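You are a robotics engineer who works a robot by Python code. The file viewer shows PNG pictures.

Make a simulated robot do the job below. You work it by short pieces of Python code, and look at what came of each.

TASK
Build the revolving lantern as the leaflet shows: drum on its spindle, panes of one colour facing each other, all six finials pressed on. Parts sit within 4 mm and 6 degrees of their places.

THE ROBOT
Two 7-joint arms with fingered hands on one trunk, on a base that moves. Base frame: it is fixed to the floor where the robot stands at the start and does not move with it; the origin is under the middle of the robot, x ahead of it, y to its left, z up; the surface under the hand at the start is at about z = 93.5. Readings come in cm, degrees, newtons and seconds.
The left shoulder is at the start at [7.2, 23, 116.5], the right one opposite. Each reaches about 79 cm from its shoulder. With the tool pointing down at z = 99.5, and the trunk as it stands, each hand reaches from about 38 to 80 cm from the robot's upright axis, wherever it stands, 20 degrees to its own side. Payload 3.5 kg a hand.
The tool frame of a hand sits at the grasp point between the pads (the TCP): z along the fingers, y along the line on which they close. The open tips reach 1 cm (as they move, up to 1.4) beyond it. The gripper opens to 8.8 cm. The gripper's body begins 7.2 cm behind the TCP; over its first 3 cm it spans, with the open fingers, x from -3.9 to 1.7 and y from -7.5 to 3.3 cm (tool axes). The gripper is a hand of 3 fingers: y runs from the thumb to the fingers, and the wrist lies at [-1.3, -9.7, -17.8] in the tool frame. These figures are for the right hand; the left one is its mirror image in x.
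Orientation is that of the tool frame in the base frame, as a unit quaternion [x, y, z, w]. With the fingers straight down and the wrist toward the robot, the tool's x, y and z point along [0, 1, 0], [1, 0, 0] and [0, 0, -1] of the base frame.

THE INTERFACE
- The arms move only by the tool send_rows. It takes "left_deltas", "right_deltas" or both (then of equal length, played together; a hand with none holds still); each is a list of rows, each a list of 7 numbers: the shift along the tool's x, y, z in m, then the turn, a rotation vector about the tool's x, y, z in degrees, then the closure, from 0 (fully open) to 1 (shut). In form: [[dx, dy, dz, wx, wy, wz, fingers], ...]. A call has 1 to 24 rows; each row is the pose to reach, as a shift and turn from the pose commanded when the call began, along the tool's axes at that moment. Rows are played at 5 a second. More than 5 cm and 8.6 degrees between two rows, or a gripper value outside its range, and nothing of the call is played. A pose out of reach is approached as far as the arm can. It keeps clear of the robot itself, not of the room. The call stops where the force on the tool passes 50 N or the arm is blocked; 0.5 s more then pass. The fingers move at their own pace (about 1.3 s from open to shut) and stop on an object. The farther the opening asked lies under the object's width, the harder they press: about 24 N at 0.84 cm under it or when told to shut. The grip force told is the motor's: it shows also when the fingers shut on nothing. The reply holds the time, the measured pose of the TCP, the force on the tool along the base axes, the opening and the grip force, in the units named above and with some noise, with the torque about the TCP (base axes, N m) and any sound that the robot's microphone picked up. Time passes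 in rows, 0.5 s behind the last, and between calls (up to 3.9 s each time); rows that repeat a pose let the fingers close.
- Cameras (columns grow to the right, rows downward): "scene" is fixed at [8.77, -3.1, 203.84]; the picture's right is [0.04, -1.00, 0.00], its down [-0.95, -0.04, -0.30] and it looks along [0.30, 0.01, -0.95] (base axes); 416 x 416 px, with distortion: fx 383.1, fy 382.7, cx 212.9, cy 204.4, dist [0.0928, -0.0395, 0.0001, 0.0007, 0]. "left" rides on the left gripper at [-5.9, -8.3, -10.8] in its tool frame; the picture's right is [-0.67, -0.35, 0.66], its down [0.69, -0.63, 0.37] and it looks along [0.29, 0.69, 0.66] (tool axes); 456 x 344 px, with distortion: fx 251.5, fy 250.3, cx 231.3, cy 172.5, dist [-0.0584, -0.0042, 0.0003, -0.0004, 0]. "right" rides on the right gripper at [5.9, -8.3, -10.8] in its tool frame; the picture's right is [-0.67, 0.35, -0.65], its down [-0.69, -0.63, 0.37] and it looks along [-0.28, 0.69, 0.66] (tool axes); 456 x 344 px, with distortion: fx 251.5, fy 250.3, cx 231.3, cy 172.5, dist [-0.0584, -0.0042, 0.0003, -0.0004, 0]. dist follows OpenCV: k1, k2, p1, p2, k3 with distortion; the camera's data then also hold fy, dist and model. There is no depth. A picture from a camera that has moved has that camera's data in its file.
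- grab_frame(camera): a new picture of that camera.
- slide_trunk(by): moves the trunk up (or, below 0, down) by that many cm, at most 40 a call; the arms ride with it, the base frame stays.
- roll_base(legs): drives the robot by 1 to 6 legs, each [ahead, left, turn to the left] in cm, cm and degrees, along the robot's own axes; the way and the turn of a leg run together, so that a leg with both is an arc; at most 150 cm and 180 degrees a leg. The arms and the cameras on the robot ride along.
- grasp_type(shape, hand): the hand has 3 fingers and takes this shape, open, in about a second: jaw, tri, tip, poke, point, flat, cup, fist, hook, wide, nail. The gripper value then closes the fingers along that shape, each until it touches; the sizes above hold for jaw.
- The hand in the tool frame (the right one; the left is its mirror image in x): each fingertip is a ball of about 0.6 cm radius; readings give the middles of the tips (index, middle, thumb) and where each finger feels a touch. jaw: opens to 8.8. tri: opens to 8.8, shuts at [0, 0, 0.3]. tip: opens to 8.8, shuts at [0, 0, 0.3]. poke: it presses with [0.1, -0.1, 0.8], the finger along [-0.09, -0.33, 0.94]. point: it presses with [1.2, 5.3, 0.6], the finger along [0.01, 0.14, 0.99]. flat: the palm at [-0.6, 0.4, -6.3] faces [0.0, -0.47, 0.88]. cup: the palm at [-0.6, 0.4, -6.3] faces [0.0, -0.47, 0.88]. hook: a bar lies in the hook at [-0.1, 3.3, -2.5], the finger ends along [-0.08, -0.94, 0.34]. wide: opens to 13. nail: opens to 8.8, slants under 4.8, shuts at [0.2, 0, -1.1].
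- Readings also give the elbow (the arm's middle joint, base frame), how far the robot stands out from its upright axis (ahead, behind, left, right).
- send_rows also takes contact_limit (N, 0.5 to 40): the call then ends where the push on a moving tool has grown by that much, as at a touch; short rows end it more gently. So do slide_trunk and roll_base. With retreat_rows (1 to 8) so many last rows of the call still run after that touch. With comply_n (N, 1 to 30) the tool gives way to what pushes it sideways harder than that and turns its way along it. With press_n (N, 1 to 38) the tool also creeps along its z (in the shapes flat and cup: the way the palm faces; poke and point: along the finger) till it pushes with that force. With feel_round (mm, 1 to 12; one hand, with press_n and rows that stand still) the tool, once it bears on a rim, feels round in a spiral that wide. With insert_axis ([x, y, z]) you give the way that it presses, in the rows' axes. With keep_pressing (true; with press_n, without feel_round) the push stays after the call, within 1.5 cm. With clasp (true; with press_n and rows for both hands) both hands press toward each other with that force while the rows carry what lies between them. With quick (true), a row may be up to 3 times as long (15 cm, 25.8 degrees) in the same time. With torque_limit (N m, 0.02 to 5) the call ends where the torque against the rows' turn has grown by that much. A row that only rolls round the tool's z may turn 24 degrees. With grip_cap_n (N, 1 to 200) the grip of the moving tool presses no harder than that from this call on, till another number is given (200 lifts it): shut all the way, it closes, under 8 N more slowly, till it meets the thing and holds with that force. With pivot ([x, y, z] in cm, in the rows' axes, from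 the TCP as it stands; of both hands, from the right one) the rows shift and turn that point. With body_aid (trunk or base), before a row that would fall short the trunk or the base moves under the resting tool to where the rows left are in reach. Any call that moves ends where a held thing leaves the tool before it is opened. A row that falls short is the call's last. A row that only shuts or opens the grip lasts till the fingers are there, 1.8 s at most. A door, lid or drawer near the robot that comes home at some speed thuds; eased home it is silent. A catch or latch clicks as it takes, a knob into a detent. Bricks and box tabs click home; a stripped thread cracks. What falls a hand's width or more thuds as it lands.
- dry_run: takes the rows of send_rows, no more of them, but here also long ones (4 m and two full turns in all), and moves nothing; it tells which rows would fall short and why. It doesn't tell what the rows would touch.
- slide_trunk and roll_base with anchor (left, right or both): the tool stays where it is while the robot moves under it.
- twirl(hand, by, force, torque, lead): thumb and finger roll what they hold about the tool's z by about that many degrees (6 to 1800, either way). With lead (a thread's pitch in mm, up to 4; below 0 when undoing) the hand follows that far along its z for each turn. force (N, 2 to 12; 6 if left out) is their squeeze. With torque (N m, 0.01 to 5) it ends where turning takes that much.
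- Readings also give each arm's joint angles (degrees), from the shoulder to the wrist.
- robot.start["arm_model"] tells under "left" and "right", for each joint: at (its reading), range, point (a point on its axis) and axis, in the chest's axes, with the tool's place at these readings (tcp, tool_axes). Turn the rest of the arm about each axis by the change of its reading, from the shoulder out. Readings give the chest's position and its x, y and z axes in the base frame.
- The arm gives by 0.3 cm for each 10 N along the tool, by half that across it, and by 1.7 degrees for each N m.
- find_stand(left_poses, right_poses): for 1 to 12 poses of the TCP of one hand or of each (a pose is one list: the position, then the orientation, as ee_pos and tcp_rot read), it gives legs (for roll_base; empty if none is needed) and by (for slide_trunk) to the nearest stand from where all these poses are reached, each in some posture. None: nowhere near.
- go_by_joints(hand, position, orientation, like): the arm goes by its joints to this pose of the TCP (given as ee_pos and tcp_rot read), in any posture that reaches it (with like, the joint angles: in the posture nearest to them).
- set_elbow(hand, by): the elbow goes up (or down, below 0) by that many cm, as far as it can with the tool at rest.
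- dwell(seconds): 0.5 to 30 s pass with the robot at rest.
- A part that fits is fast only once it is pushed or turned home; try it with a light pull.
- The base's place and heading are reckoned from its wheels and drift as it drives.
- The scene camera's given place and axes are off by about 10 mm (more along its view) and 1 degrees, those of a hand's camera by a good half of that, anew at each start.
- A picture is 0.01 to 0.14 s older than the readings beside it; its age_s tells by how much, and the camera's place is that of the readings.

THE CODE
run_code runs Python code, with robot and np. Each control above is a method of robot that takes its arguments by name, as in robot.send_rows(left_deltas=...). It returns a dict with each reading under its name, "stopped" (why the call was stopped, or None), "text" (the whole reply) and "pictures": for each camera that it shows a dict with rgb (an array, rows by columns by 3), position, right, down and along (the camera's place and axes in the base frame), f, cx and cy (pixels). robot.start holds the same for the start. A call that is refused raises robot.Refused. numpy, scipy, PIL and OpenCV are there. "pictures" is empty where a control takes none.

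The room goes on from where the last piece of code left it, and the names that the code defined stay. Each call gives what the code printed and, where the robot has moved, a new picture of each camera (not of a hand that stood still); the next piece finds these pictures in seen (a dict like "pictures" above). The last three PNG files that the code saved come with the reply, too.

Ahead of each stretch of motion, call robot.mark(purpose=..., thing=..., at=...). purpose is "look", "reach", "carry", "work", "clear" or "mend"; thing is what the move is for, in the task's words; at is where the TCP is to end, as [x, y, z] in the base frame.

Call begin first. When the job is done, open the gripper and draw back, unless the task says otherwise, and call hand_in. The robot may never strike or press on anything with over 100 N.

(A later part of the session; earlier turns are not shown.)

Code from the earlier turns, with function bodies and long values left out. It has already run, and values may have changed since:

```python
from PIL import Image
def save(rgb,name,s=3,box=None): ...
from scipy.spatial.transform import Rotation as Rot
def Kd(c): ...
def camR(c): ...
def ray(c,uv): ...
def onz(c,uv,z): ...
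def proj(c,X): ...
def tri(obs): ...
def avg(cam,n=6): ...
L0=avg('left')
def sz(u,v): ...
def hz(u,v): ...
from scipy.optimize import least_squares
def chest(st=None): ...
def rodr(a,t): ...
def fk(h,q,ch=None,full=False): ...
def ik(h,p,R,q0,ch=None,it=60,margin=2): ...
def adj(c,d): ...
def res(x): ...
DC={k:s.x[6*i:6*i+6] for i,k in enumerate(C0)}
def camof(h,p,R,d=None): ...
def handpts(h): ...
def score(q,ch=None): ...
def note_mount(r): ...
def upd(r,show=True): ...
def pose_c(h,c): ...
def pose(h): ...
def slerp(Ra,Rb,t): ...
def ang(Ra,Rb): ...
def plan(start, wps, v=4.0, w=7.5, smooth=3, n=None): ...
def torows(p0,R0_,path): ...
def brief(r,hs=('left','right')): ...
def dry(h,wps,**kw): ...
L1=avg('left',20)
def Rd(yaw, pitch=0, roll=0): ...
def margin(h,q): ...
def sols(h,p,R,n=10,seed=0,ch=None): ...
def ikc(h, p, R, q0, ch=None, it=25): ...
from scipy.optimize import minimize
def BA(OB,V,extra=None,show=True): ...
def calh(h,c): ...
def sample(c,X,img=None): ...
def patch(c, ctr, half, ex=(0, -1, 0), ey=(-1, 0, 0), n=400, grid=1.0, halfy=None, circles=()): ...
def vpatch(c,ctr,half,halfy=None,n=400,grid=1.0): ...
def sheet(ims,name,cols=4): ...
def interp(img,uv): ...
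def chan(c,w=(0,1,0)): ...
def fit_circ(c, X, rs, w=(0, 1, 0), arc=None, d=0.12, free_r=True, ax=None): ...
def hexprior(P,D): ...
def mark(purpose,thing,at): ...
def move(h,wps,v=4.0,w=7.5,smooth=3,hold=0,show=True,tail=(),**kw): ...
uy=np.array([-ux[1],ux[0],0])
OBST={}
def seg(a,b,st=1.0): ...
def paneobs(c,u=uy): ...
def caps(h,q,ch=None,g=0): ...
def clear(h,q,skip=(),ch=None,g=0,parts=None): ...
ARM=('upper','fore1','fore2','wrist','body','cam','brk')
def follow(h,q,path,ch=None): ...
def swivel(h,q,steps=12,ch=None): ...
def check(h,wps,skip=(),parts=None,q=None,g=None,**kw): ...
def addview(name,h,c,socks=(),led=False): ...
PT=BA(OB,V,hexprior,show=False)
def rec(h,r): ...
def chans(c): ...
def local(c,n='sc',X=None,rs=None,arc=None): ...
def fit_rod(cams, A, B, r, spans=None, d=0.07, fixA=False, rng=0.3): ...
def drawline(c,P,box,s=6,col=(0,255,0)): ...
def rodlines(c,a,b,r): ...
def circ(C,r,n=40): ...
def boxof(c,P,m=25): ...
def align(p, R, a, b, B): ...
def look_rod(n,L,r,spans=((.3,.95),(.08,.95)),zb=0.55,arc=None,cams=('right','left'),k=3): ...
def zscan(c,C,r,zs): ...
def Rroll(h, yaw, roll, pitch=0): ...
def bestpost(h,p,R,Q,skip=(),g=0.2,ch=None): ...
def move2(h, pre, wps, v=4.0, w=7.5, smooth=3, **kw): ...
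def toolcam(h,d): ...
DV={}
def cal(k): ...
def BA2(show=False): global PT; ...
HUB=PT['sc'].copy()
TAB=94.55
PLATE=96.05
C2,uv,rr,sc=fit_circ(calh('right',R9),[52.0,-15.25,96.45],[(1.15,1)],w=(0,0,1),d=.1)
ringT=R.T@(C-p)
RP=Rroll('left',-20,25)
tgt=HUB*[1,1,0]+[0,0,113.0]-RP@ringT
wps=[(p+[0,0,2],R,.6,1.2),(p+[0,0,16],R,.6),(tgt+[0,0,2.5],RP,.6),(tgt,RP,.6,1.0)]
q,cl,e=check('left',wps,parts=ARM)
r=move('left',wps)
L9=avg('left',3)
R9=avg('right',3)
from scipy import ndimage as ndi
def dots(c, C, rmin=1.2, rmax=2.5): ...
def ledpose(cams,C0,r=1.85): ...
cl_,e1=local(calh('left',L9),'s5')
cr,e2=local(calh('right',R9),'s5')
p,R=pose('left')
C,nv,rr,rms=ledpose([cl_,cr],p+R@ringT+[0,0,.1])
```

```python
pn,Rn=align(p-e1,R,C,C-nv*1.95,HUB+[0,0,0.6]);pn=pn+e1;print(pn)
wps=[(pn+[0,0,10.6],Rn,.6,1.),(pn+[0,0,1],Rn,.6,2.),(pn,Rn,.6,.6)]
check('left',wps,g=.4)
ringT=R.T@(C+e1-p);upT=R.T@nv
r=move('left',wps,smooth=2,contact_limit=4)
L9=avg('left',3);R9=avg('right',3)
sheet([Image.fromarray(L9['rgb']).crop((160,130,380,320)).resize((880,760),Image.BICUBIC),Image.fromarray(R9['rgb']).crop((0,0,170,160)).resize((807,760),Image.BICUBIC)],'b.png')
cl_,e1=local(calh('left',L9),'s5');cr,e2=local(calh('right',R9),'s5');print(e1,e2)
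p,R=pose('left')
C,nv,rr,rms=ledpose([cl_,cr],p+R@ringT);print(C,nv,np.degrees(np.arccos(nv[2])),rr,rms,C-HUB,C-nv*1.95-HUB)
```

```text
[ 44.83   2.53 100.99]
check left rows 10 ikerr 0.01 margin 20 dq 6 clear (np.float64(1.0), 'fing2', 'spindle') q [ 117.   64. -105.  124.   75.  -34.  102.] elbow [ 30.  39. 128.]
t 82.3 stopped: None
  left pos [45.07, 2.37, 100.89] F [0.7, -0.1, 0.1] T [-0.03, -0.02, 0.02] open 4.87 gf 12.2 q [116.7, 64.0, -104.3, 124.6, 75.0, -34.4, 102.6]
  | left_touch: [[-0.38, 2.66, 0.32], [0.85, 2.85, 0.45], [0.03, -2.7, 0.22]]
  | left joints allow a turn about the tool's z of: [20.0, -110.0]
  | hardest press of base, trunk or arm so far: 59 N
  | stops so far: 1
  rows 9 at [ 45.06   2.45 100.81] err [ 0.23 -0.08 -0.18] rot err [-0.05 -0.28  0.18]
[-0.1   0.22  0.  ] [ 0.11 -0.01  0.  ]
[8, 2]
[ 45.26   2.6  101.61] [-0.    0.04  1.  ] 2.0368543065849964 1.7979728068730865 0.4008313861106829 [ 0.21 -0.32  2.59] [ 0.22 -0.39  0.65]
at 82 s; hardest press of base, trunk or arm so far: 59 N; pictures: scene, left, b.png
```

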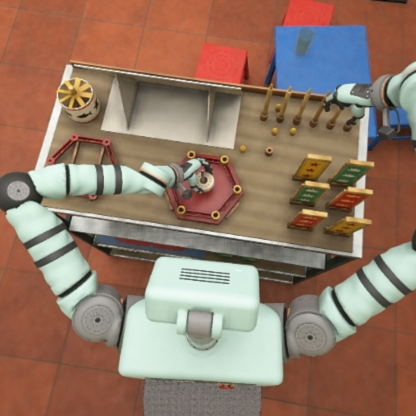

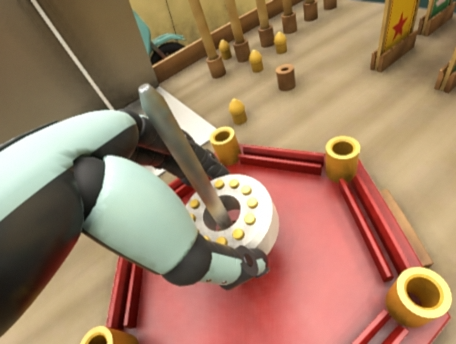

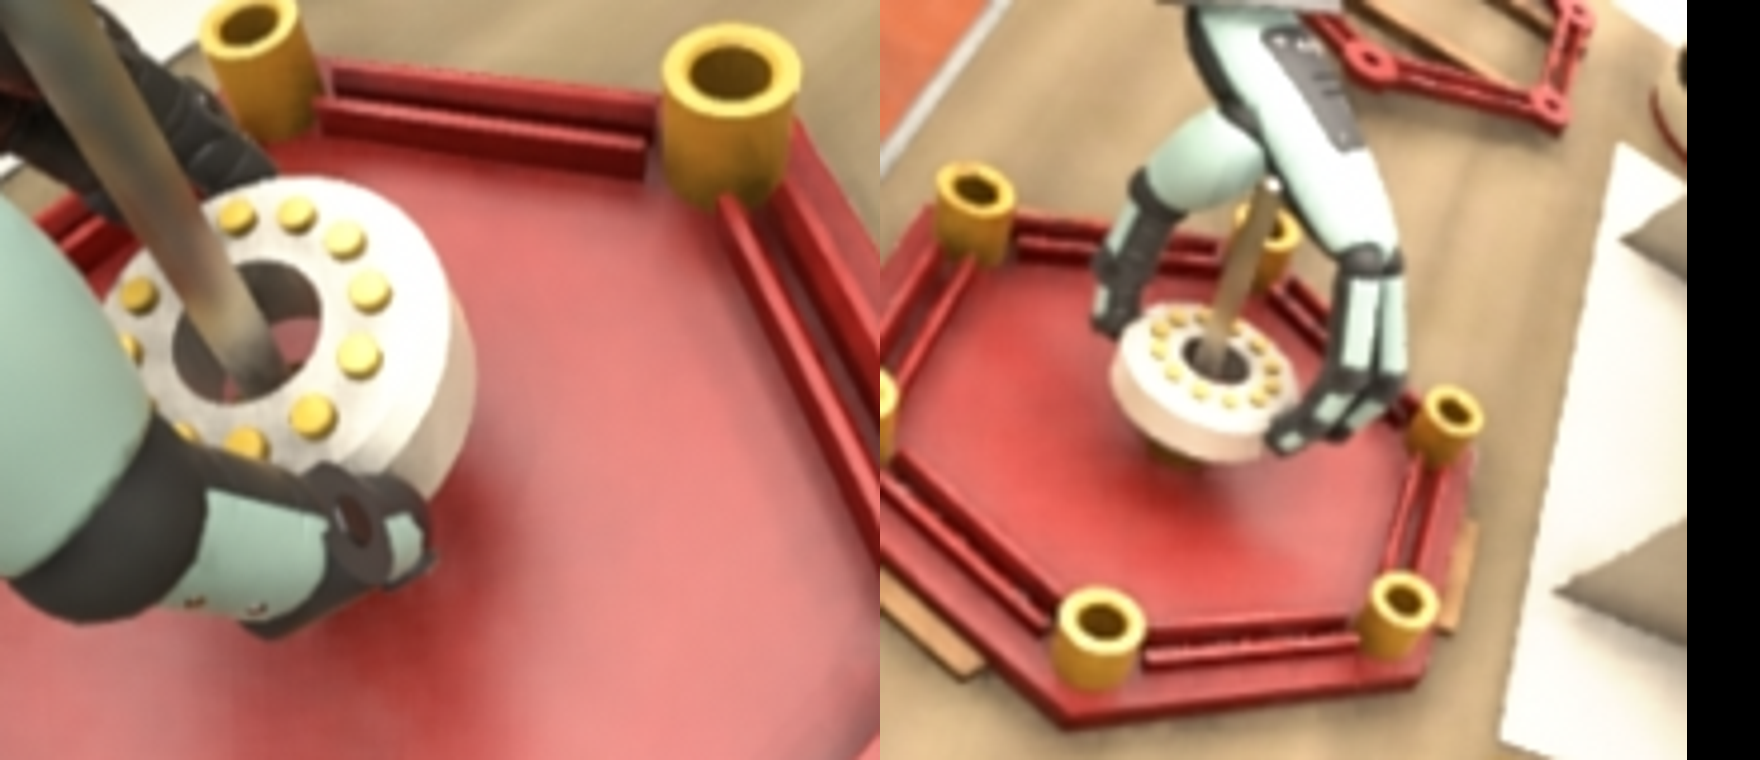

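```python
def rod1(c,A,B,r,span=(0,1),d=0.06,rng=.5):
    # one view: sideways offsets (to the right) of a rod's axis at A and B
    A=np.array(A,float);B=np.array(B,float);im=chans(c);v=(A+B)/2-c['position'];n=np.cross(v,A-B);n/=np.linalg.norm(n)
    t=np.linspace(*span,40)[:,None]
    def f(x):
        P=A+n*x[0]+(B+n*x[1]-A-n*x[0])*t;s=0
        for sg in (-1,1):
            u1=proj(c,P+n*sg*(r+d));u2=proj(c,P+n*sg*(r-d));s+=np.mean(np.sqrt(np.sqrt(sum((interp(i,u1)-interp(i,u2))**2 for i in im))))
        return -s
    g=np.arange(-rng,rng+.01,.125);x0=np.array(min(([a,b] for a in g for b in g),key=f))
    s=minimize(f,x0,method='Nelder-Mead',options=dict(initial_simplex=np.r_[[x0],x0+np.eye(2)*0.05],xatol=2e-3,fatol=1e-3))
    return n,s.x,-s.fun
Ns=[];os_=[];ims=[]
for c in (cl_,cr):
    n,x,sc=rod1(c,HUB+[0,0,8.5],HUB+[0,0,2.6],.4,span=(0,.9),rng=.25)
    Cc,uv,rr,s2=fit_circ(c,C,[(1.15,1)],w=(0,0,1),d=.06 if c is cl_ else .1,free_r=False)
    print(n,x,sc,Cc-HUB,(Cc-HUB)@n-x[1],(C-HUB)@n-x[1]);Ns.append(n[:2]);os_.append((Cc-HUB)@n-x[1])
    ims.append(patch(c,HUB+[0,0,2.6],3,n=600,grid=.5,circles=(.4,1.15)))
print(np.linalg.solve(Ns,os_));sheet(ims,'b.png')
```

```text
[-0.22 -0.98  0.  ] [0.15 0.15] 15.692416665421938 [ 0.13 -0.26  2.59] 0.07391636876659002 0.11432469016324176
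[ 1.   -0.06  0.  ] [-0.01  0.06] 8.449975822296178 [ 0.24 -0.37  2.59] 0.19667055307608394 0.16924466453091874
[ 0.19 -0.12]
at 82 s; hardest press of base, trunk or arm so far: 59 N; pictures: b.png
```

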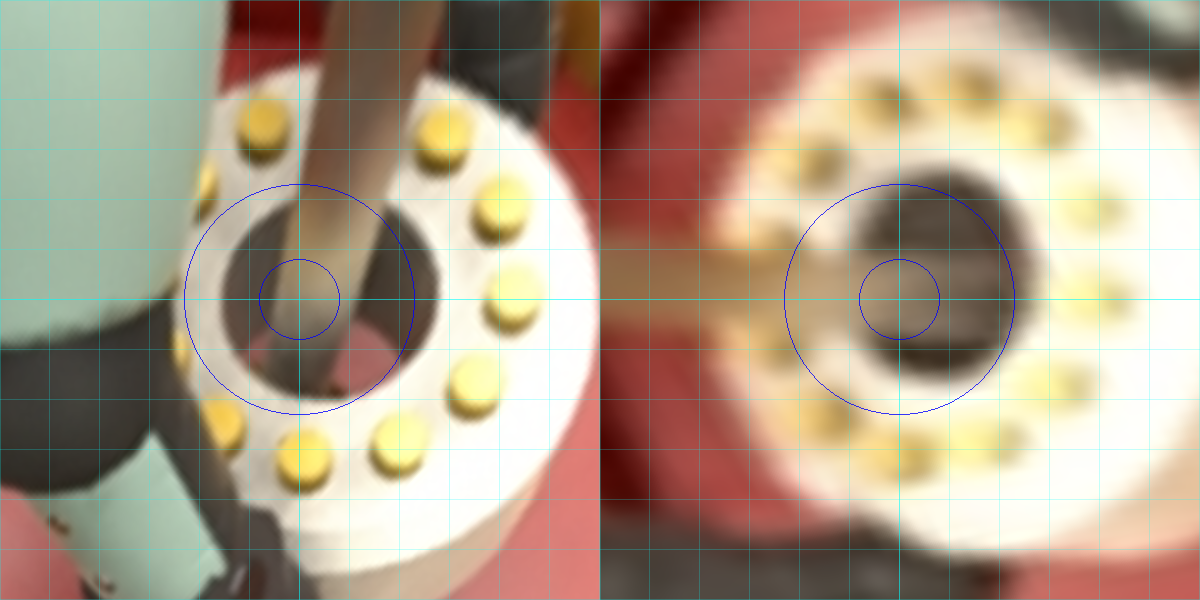

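```python
p,R=pose('left');z0=p[2];d=np.array([-0.19,0.14,0])
mark('work','LED ring',p+d-[0,0,3.5])
r=move('left',[(p+d-[0,0,.25],R,.6,.2),(p+d-[0,0,1.2],R,.6,.25),(p+d-[0,0,3.9],R,.6,.5)],smooth=1,contact_limit=3)
print('sank',z0-r['p'][2],r['p']-p)
L9=avg('left',3);R9=avg('right',3)
sheet([Image.fromarray(L9['rgb']).crop((160,130,380,320)).resize((880,760),Image.BICUBIC),Image.fromarray(R9['rgb']).crop((0,0,170,160)).resize((807,760),Image.BICUBIC)],'b.png')
```

```text
t 84.9 stopped: stopped in row 10 (left hand): the force on the tool changed by as much as was asked; the commanded pose now lies on the row's line, as far along as the tool got
  left pos [44.87, 2.84, 98.27] F [0.6, -1.4, -0.6] T [0.01, 0.0, 0.0] open 4.85 gf 12.2 q [111.1, 63.6, -103.1, 125.3, 67.3, -35.3, 106.8]
  | left_touch: [[-0.47, 2.64, 0.31], [0.9, 2.75, 0.36], [0.06, -2.69, 0.19]]
  | left joints allow a turn about the tool's z of: [360.0, -110.0]
  | hardest press of base, trunk or arm so far: 59 N
  | stops so far: 1
  | stopped in row 10 (left hand): the force on the tool changed by as much as was asked; the commanded pose now lies on the row's line, as far along as the tool got
  rows 11 at [44.76  2.71 98.16] err [-0.11  0.11  1.25] rot err [ 0.03  0.04 -0.15]
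sank 2.646791253040533 [-0.3   0.25 -2.65]
at 85 s; hardest press of base, trunk or arm so far: 59 N; pictures: scene, left, b.png
```

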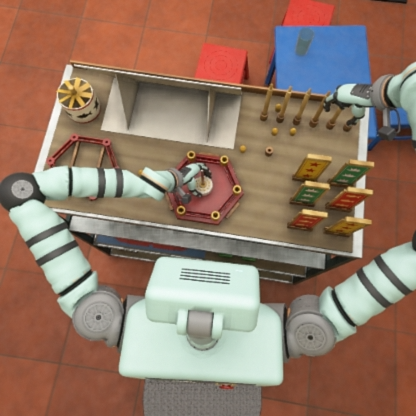

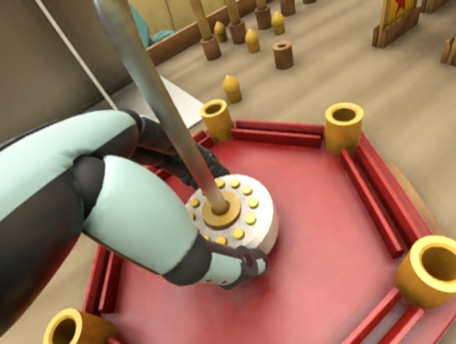

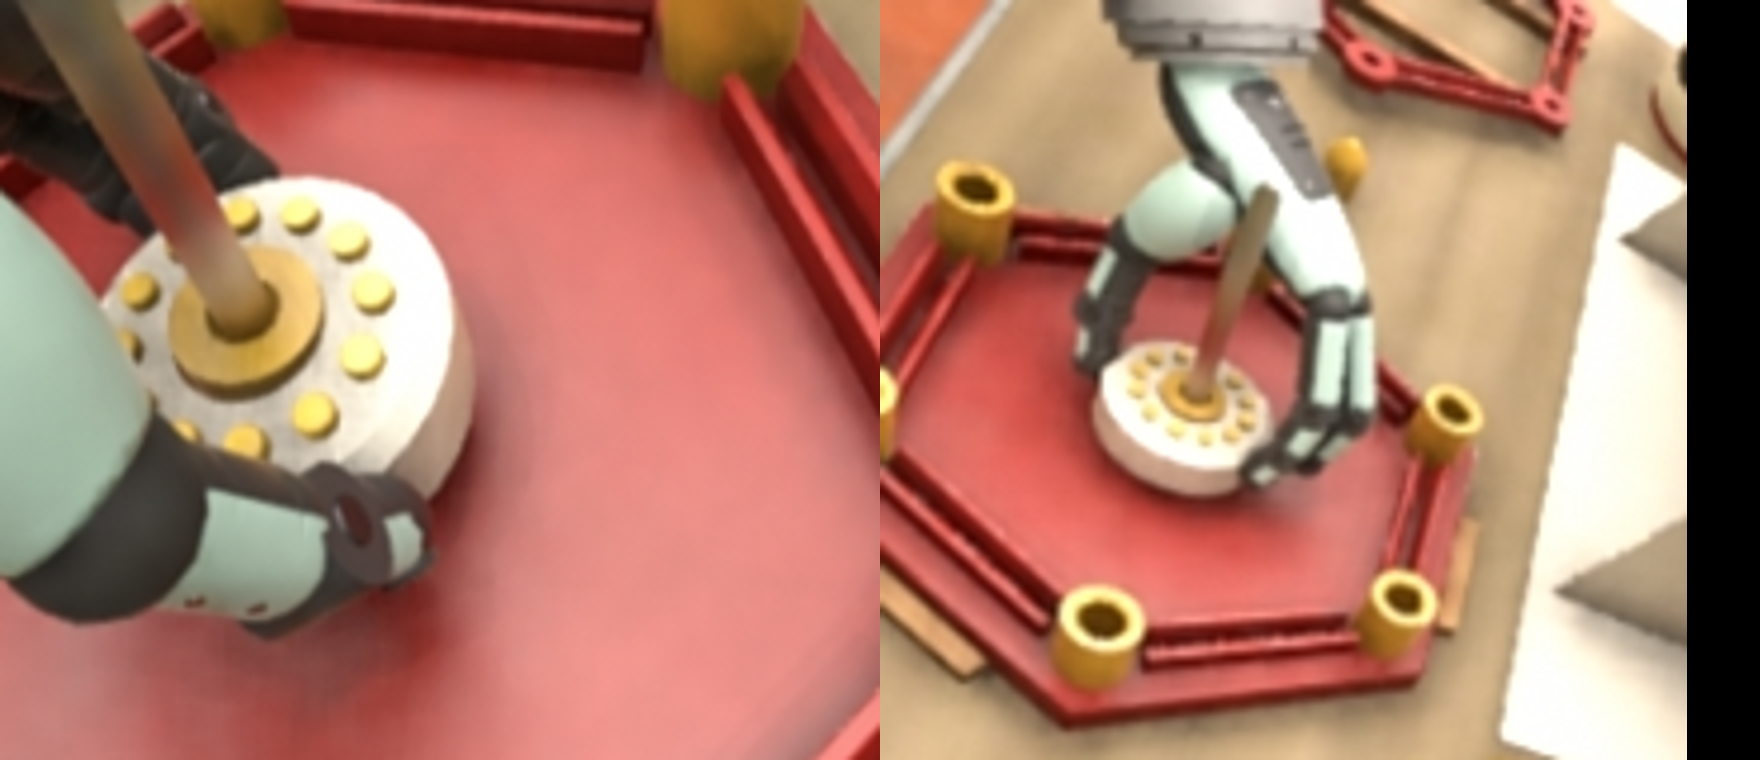

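```python
p,R=pose('left');z0=p[2];d=np.array([0.05,-0.08,0])
r=move('left',[(p+d-[0,0,1.5],R,.6,.25)],smooth=1,contact_limit=6)
print('sank',z0-r['p'][2],r['p']-p, (r['p']+r['R']@ringT)[2]-1.95)
L9=avg('left',3);R9=avg('right',3)
sheet([Image.fromarray(L9['rgb']).crop((160,130,380,320)).resize((880,760),Image.BICUBIC),Image.fromarray(R9['rgb']).crop((0,0,170,160)).resize((807,760),Image.BICUBIC)],'b.png')
```

```text
t 86.6 stopped: stopped in row 6 (left hand): the force on the tool changed by as much as was asked; the commanded pose now lies on the row's line, as far along as the tool got
  left pos [44.83, 2.67, 97.4] F [1.0, 0.0, 1.8] T [0.0, -0.06, 0.02] open 4.94 gf 11.9 q [109.4, 63.0, -102.4, 125.2, 65.1, -35.9, 108.1]
  | left_touch: [[-0.34, 2.7, 0.34], [0.79, 2.8, 0.31], [0.0, -2.72, 0.23]]
  | left joints allow a turn about the tool's z of: [360.0, -110.0]
  | hardest press of base, trunk or arm so far: 59 N
  | stops so far: 1
  | stopped in row 6 (left hand): the force on the tool changed by as much as was asked; the commanded pose now lies on the row's line, as far along as the tool got
  rows 7 at [44.83  2.72 97.42] err [0.02 0.09 0.76] rot err [-0.07 -0.29  0.11]
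sank 0.7376087141067416 [ 0.07  0.01 -0.74] 96.05441470636917
at 87 s; hardest press of base, trunk or arm so far: 59 N; pictures: scene, left, b.png
```

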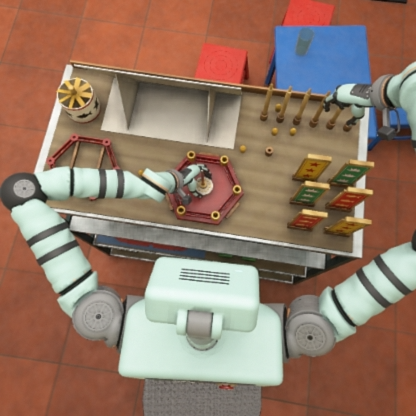

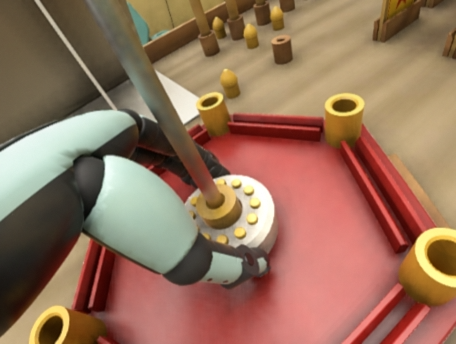

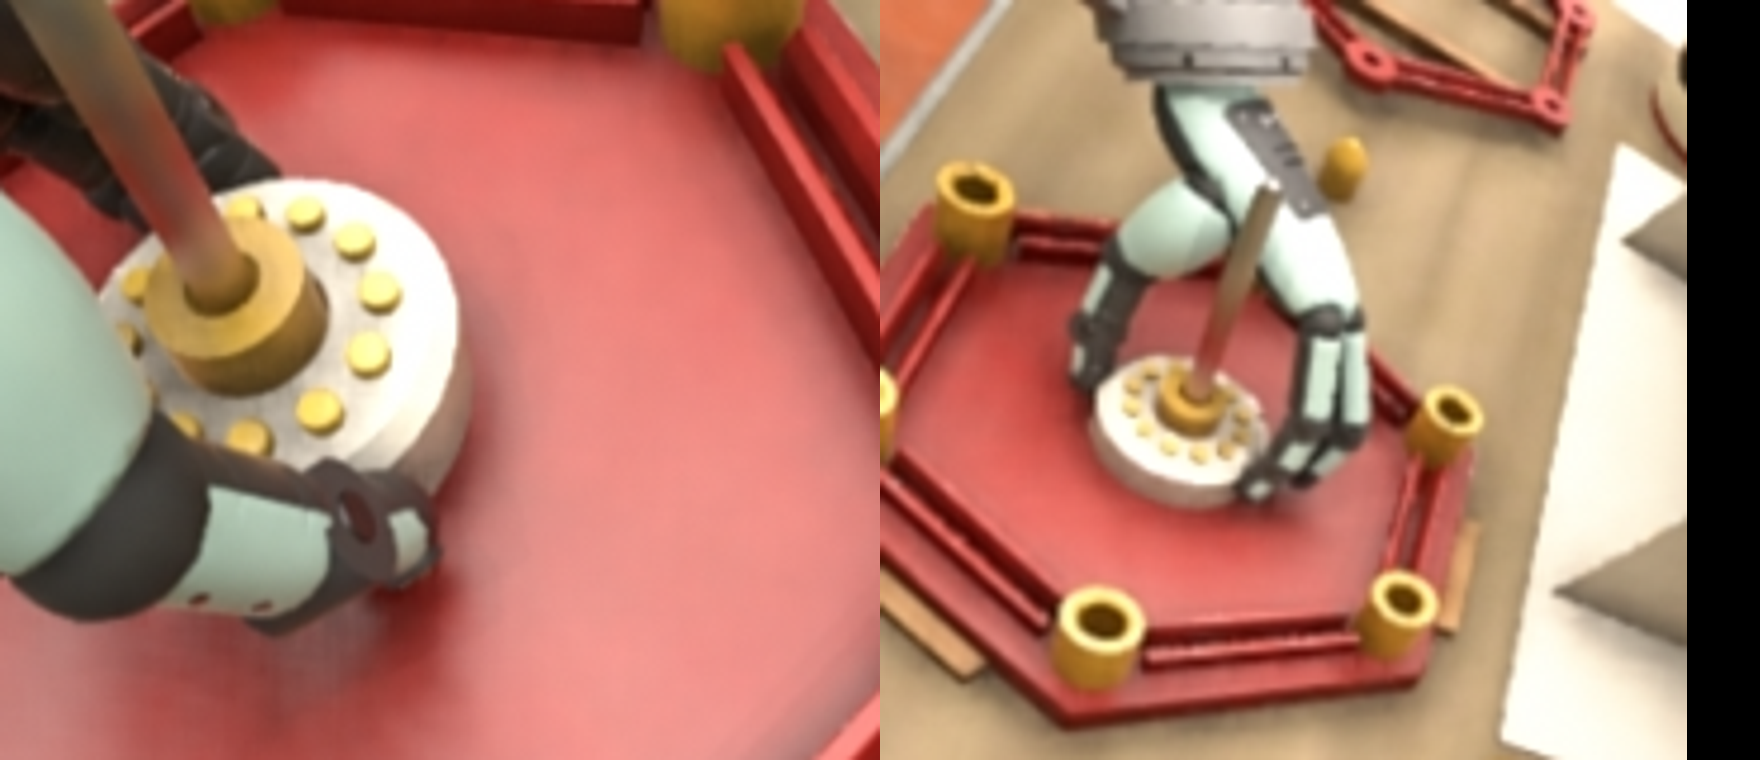

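```python
S9=avg('scene',6)
def crop(c,box,s):
    im=Image.fromarray(c['rgb']).crop(box);return im.resize((int(im.width*s),int(im.height*s)),Image.BICUBIC)
sheet([crop(S9,(45,65,115,135),8),crop(R9,(150,0,220,70),8),crop(L0,(120,235,190,305),8),crop(L1,(120,5,190,85),7)],'a.png',2)
print([fit_circ(cal('R8') ,PT[n],[(.72,1),(1.18,-1)])[0]-fit_circ(adj(R9,DC['right']+DV['R8']),PT[n],[(.72,1),(1.18,-1)])[0] for n in ('s0','s1','s3','s5')])
Sc=calh('scene',S9)
for z in (104,105,106,107):
    C,uv,rr,sc=fit_circ(Sc,onz(Sc,[sz(221,254)],z)[0],[(4.7,-1)],d=.25);print(C,rr,sc)
print(onz(Sc,[sz(250,372)],TAB))
```

```text
[array([-0.14, -0.08,  0.  ]), array([-0.17, -0.08,  0.  ]), array([-0.17, -0.05,  0.  ]), array([-0.16, -0.08,  0.  ])]
[ 68.88  41.26 104.  ] [4.68] 2.217846041598783
[ 68.27  40.82 105.  ] [4.64] 2.214663542244526
[ 67.66  40.39 106.  ] [4.59] 2.2114709941226587
[ 67.05  39.95 107.  ] [4.54] 2.2077510653107257
[[64.72 42.15 94.55]]
at 87 s; hardest press of base, trunk or arm so far: 59 N; pictures: a.png
```

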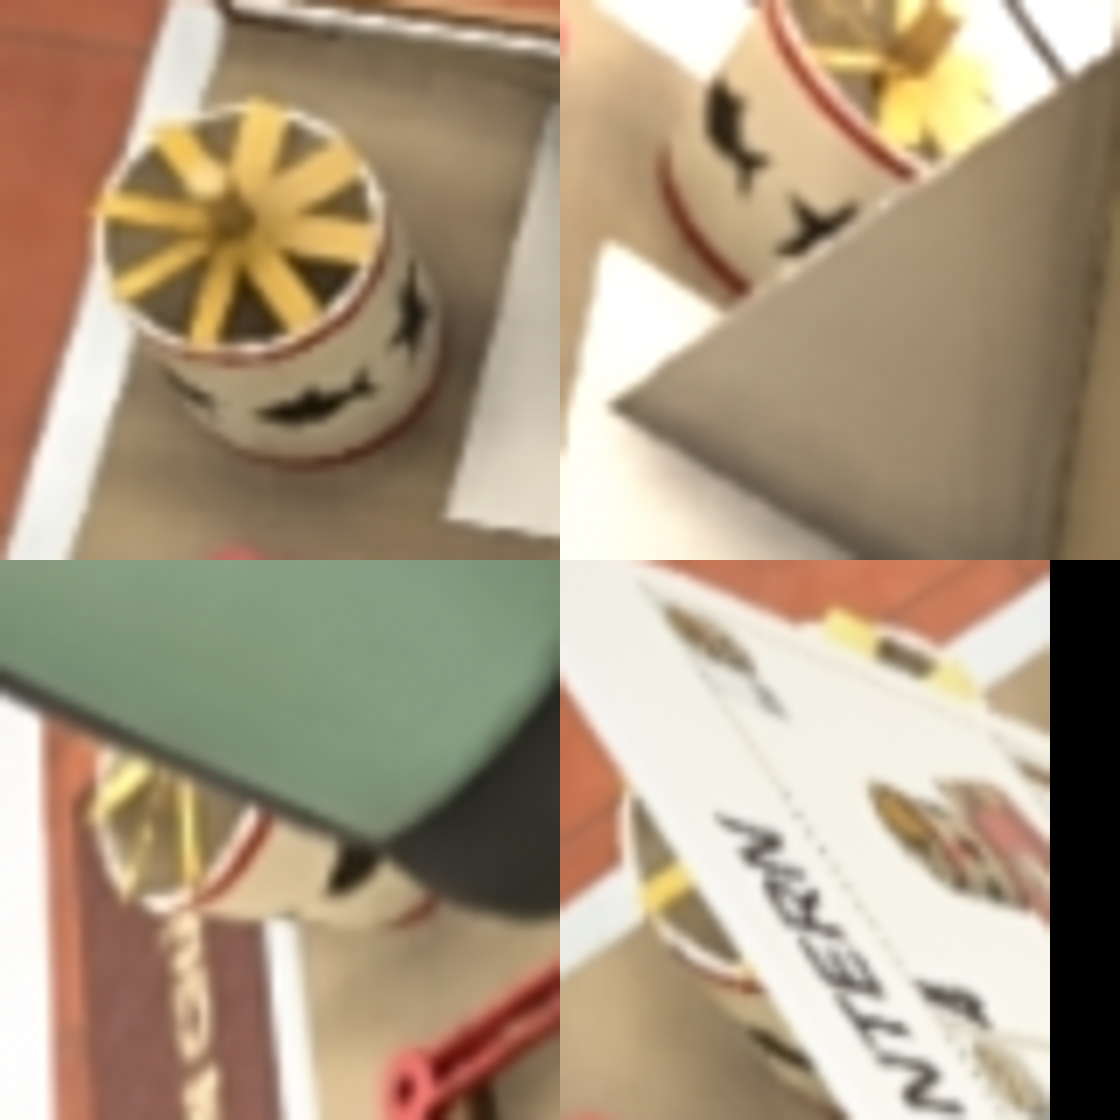

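```python
TR=PT['str'];BR=np.array([78.2,-7.3,94.6]);W=uy*42.3
OBST['stand']=np.concatenate([seg(BR+(TR-BR)*a,BR+(TR-BR)*a+W,1.0) for a in np.linspace(0,1,24)]+[seg(PT['brace']+uy*b,np.array([66.7,2.1,113.5])+uy*b) for b in (0,25.5)])
OBST['drum']=np.concatenate([circ([69.6,42,z],5,20) for z in (97,100,103)]+[seg([69.6,42,103],[69.6,42,106.5])])
p,R=pose('left');RD=Rd(-5);hov=np.array([68.6,42.5,113.])
wps=[(p-R[:,2]*4,R,.2,2.0),(p-R[:,2]*15,R,.25),(np.array([55,37,116.]),RD,.45),(hov+[-2,0.5,1.2],RD,.5),(hov,RD,.5,1.2)]
q,cl,e=check('left',wps,g=.2);check('left',[(np.array([69.6,42,105.5]),RD,.7)],q=q,g=.5,skip=('drum',))
print(len(plan((p,R,.2),wps)))
```

```text
check left rows 20 ikerr 0.02 margin 19 dq 15 clear (np.float64(2.1), 'body', 'spindle') q [ 112.   63. -103.   37.  142.  -72.    9.] elbow [ 31.  40. 126.]
check left rows 4 ikerr 0.02 margin 23 dq 4 clear (np.float64(3.2), 'wrist', 'stand') q [ 105.   63. -104.   43.  138.  -60.    7.] elbow [ 32.  41. 123.]
20
at 87 s; hardest press of base, trunk or arm so far: 59 N; pictures: none, as the robot has not moved
```

```python
mark('clear','LED ring',p-R[:,2]*15)
r=move2('left',[.3,.2],wps[:2],smooth=2) if False else None
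mark('reach','drum',[69.6,42,105.5])
r=move2('left',[.3,.2],wps)
L10=avg('left',4);R10=avg('right',4);S10=avg('scene',4)
save(L10['rgb'],'l.png',3);save(R10['rgb'],'r.png',6,(0,0,170,160))
```

```text
t 93.0 stopped: None
  left pos [69.07, 42.42, 112.79] F [-0.3, -0.3, -0.5] T [0.0, -0.01, 0.01] open 4.42 gf 0.1 q [110.1, 61.8, -96.4, 34.0, 138.7, -75.6, 9.2]
  | left joints allow a turn about the tool's z of: [10.0, -70.0]
  | hardest press of base, trunk or arm so far: 59 N
  | stops so far: 1
  rows 22 at [ 69.    42.57 112.88] err [ 0.4   0.07 -0.12]
at 93 s; hardest press of base, trunk or arm so far: 59 N; pictures: scene, left, l.png, r.png
```

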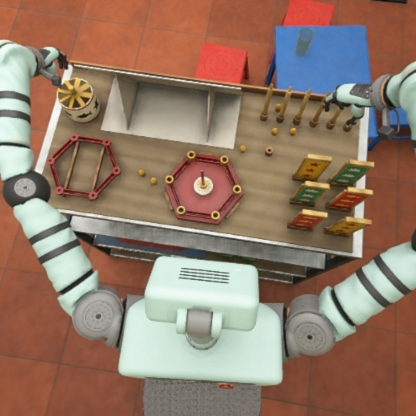

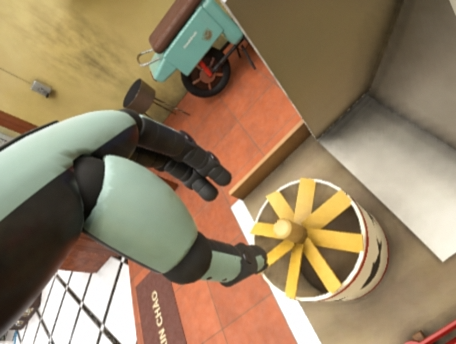

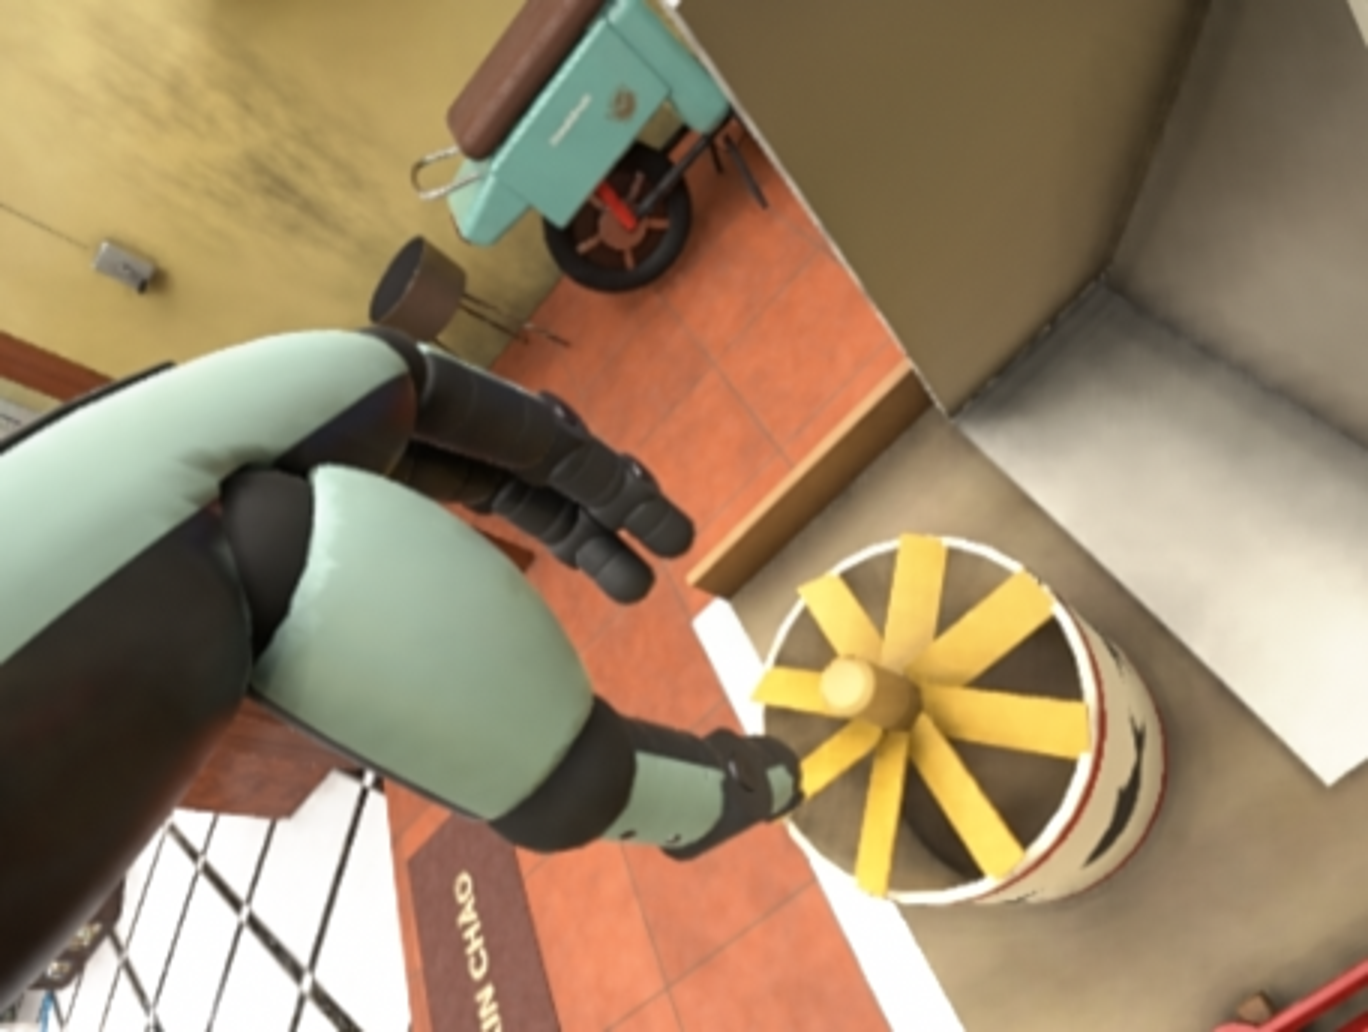

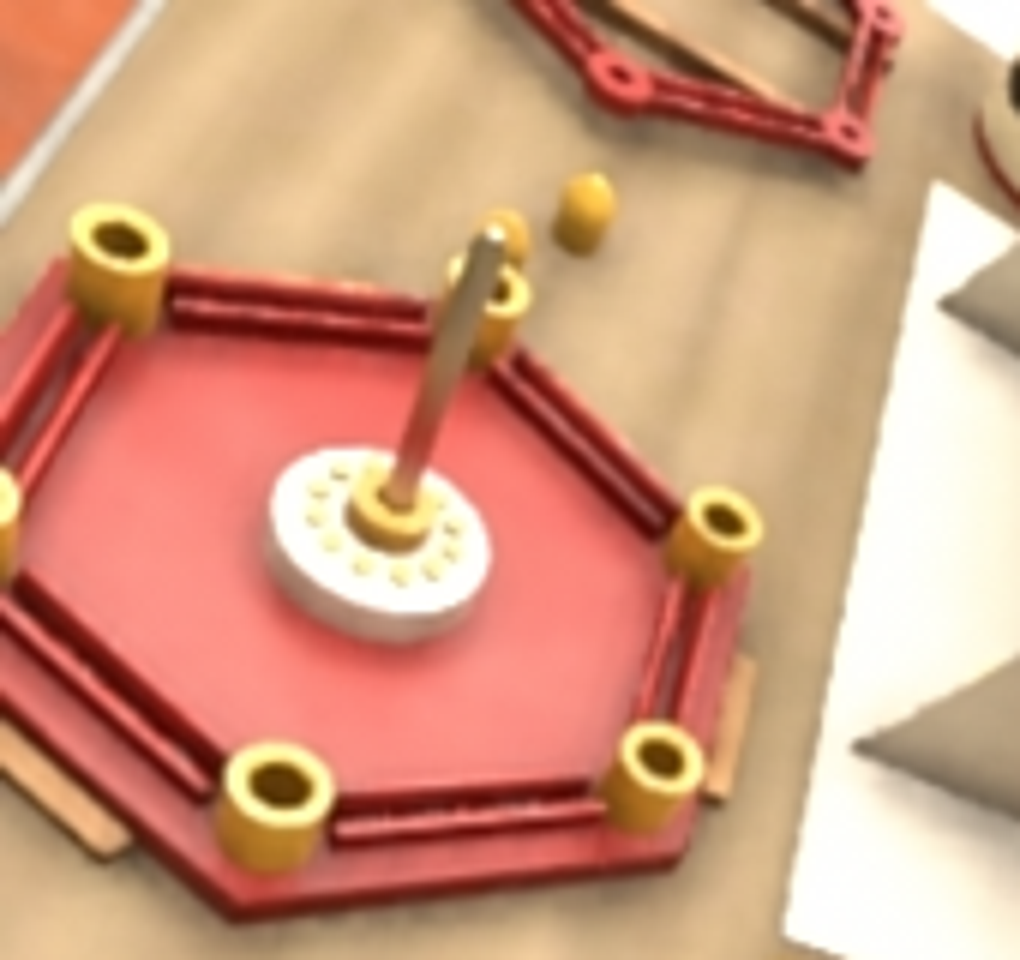

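```python
cl_=calh('left',L10);Sc=calh('scene',S10)
print(tri([(cl_,hz(847,686)),(Sc,[(207+.5)/8-.5+45,(183+.5)/8-.5+65])]))
print('stand corner',onz(cl_,[hz(1328,785)],94.75),PT['snl'])
rim=[hz(*u) for u in [(970,546),(1003,562),(1072,617),(1090,665),(1080,785),(1058,822),(1035,850),(945,894),(910,895),(850,877),(810,845),(765,735),(768,650),(788,614),(865,551)]]
bot=[hz(*u) for u in [(1166,735),(1160,690),(1140,648),(1162,785),(1140,832),(1105,868)]]
def cfit(c,uv,z,r0=None):
    P=onz(c,uv,z)[:,:2];s=least_squares(lambda x:np.linalg.norm(P-x[:2],axis=1)-(x[2] if r0 is None else r0),[*P.mean(0),5]);return s.x,np.abs(s.fun).max()
for z in (102,102.5,103,103.5): print(z,cfit(cl_,rim,z),onz(Sc,[[(238+.5)/8-.5+45,(228+.5)/8-.5+65]],z))
print(cfit(cl_,bot,TAB,4.95))
sheet([vpatch(cl_,[69.6,42,101],7,7,n=800)],'a.png')
```

```text
(array([ 71.15,  43.38, 103.7 ]), [array([0.1, 0.2]), array([ 0., -0.])])
stand corner [[62.66 36.42 94.75]] [62.7  36.06 94.75]
102 (array([70.38, 42.81,  5.32]), np.float64(0.21143303717358108)) [[ 70.39  42.75 102.  ]]
102.5 (array([70.15, 42.68,  5.19]), np.float64(0.2064295759065251)) [[ 70.08  42.53 102.5 ]]
103 (array([69.91, 42.56,  5.07]), np.float64(0.20142611461961302)) [[ 69.78  42.31 103.  ]]
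103.5 (array([69.67, 42.44,  4.94]), np.float64(0.19642265335697218)) [[ 69.47  42.09 103.5 ]]
(array([69.95, 42.  ,  5.  ]), np.float64(0.18077467363528577))
at 93 s; hardest press of base, trunk or arm so far: 59 N; pictures: a.png
```

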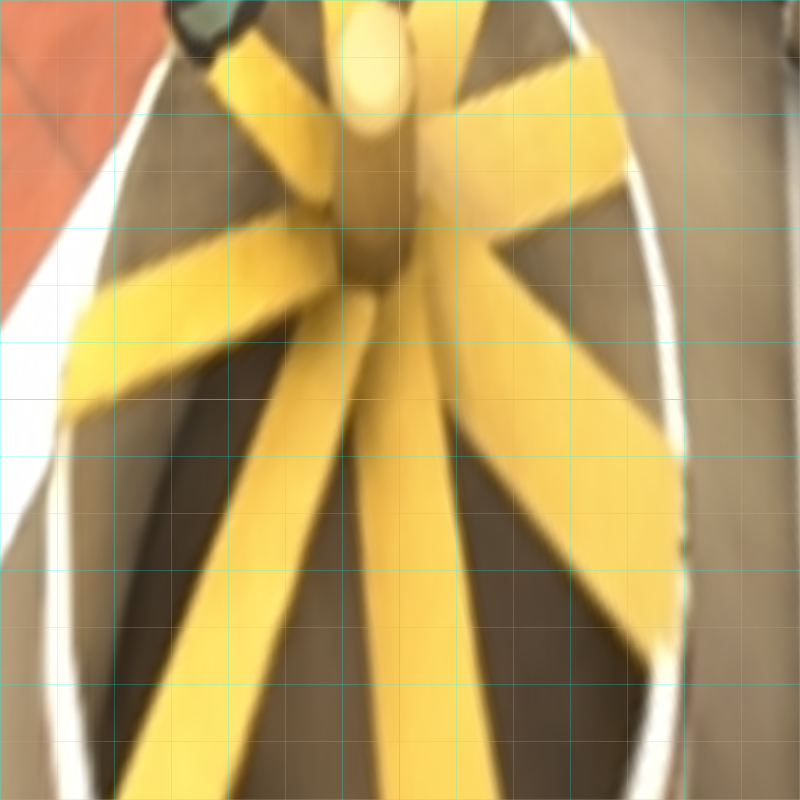

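```python
def edge(c,im,P,N,d):
    u1=proj(c,P+N*d);u2=proj(c,P-N*d);return np.sqrt(np.sqrt(sum((interp(i,u1)-interp(i,u2))**2 for i in im)))
cr=calh('right',R10)
imL,imS,imR=chans(cl_),chans(Sc),chans(cr)
def arcpts(c,C,r,z,a0,a1,n=30):
    v=c['position']-np.r_[C,0];t=np.arctan2(v[1],v[0])+np.radians(np.linspace(a0,a1,n));U=np.c_[np.cos(t),np.sin(t),0*t];return np.r_[C,z]+r*U,U
def fdrum(x):
    C=x[:2];r=x[2];zt=x[3];s=0
    P,U=arcpts(cl_,C,r,zt,-180,180,80);s+=edge(cl_,imL,P,U,.07).mean()
    P,U=arcpts(cl_,C,r,TAB,-60,60);s+=edge(cl_,imL,P,U,.1).mean()
    P,U=arcpts(Sc,C,r,zt,-180,180,80);s+=.5*edge(Sc,imS,P,U,.2).mean()
    P,U=arcpts(Sc,C,r,TAB,-70,70);s+=.5*edge(Sc,imS,P,U,.2).mean()
    return -s
best=min((minimize(fdrum,x0,method='Nelder-Mead',options=dict(initial_simplex=np.r_[[x0],x0+np.eye(4)*.1])) for x0 in (np.array([69.9,42.55,5.1,103]),np.array([70.15,42.68,5.25,102.5]),np.array([70.4,42.8,5.4,102]),np.array([69.67,42.44,5,103.5]))),key=lambda s:s.fun)
x=best.x;print(x,best.fun)
for z in (105,105.5,106): print(onz(cl_,[hz(847,686)],z))
def drumlines(x): return [circ([*x[:2],x[3]],x[2]),circ([*x[:2],TAB],x[2]),seg([*x[:2],103],[*x[:2],106])]
sheet([drawline(cl_,drumlines(x),(240,165,400,315),5),drawline(Sc,drumlines(x),(45,65,115,135),10),drawline(cr,drumlines(x),(150,0,220,70),10),drawline(cal('L1'),drumlines(x),(120,5,190,85),9)],'a.png',2)
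```

```text
[ 70.15  42.77   5.35 102.38] -19.567986063039193
[[ 70.44  42.99 105.  ]]
[[ 70.16  42.85 105.5 ]]
[[ 69.88  42.7  106.  ]]
at 93 s; hardest press of base, trunk or arm so far: 59 N; pictures: a.png
```

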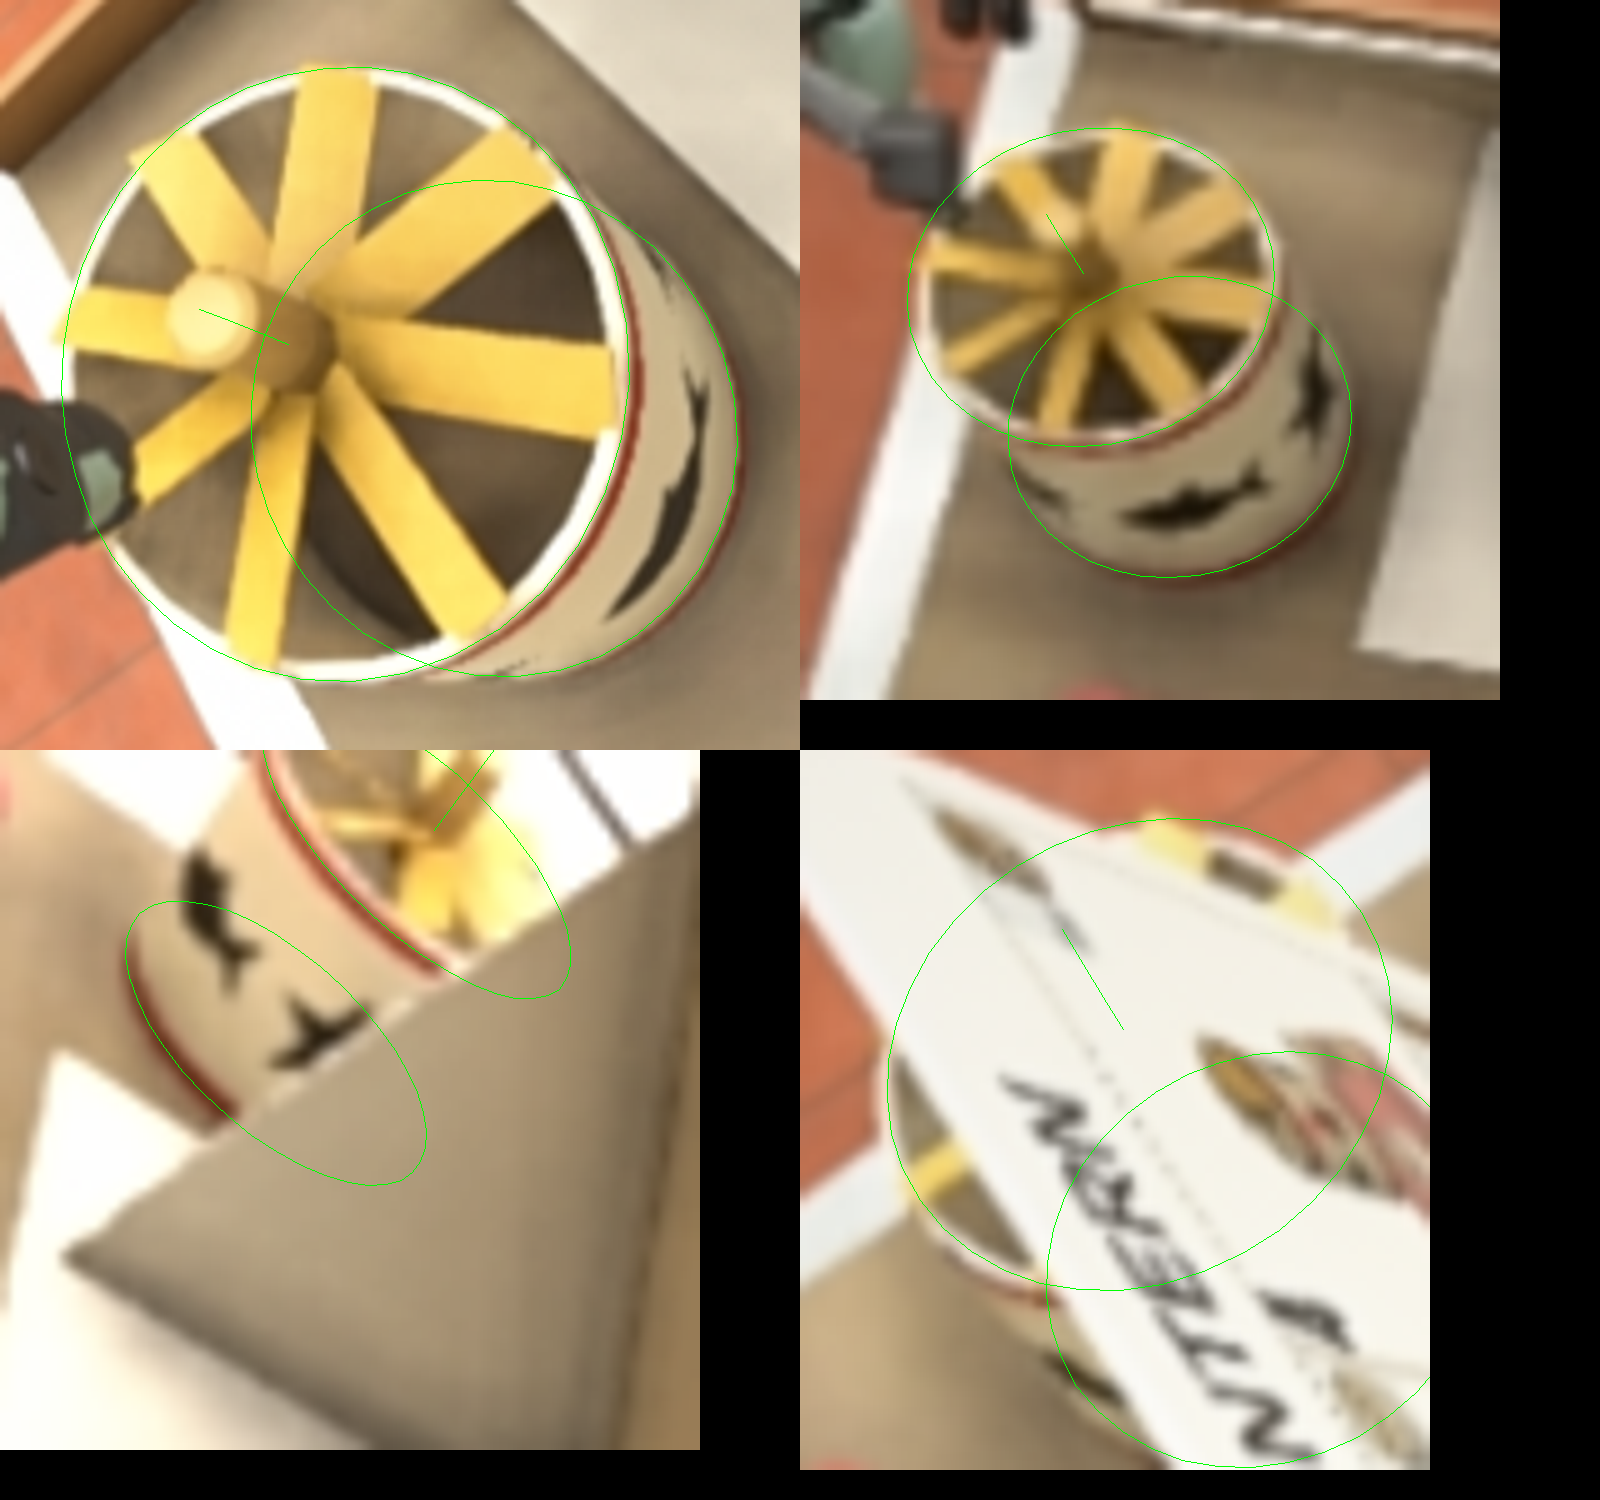

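```python
DR=np.array([70.15,42.8,0.]);tgt=DR+[0,0,104.65]-RD@np.array([0.12,0,0])
OBST['drum']=np.concatenate([circ([*DR[:2],z],5.35,20) for z in (97,100,102.4)])
wps=[(tgt+[-0.15,0,3],RD,.58,2.5),(tgt+[-0.15,0,0],RD,.62,1.0)]
check('left',wps)
r=move('left',wps,smooth=2)
L11=avg('left',4);cl2=calh('left',L11)
save(L11['rgb'],'l.png',5,(150,130,380,320))
T=r['p']+np.array(r['left_fingertips'])@r['R'].T;print(T)
C,uv,rr,sc=fit_circ(cl2,DR+[0,0,105.5],[(.7,-1)],d=.05);print(C,rr,sc,tri([(cl2,uv),(cl_,fit_circ(cl_,DR+[0,0,105.5],[(.7,-1)],d=.05)[1])]))
```

```text
check left rows 8 ikerr 0.02 margin 26 dq 3 clear (np.float64(2.6), 'fing2', 'drum') q [102.  63. -97.  41. 135. -62.   7.] elbow [ 32.  41. 122.]
t 94.9 stopped: None
  left pos [69.88, 42.31, 104.76] F [0.0, -0.4, 0.8] T [0.0, 0.01, 0.0] open 3.51 gf 0.1 q [103.2, 64.1, -99.2, 43.4, 134.8, -60.8, 8.1]
  | left joints allow a turn about the tool's z of: [10.0, -70.0]
  | hardest press of base, trunk or arm so far: 59 N
  | stops so far: 1
  rows 7 at [ 69.75  42.36 104.63] err [-0.24 -0.32 -0.02] rot err [-0.09 -0.01  0.05]
[[ 72.04  41.65 104.36]
 [ 72.09  43.13 104.39]
 [ 67.35  42.55 104.37]]
[ 70.45  42.67 105.5 ] [0.77] 4.830370071417138 (array([ 70.08,  42.65, 105.78]), [array([-1. ,  2.8]), array([ 0.6, -2. ])])
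at 95 s; hardest press of base, trunk or arm so far: 59 N; pictures: scene, left, l.png
```

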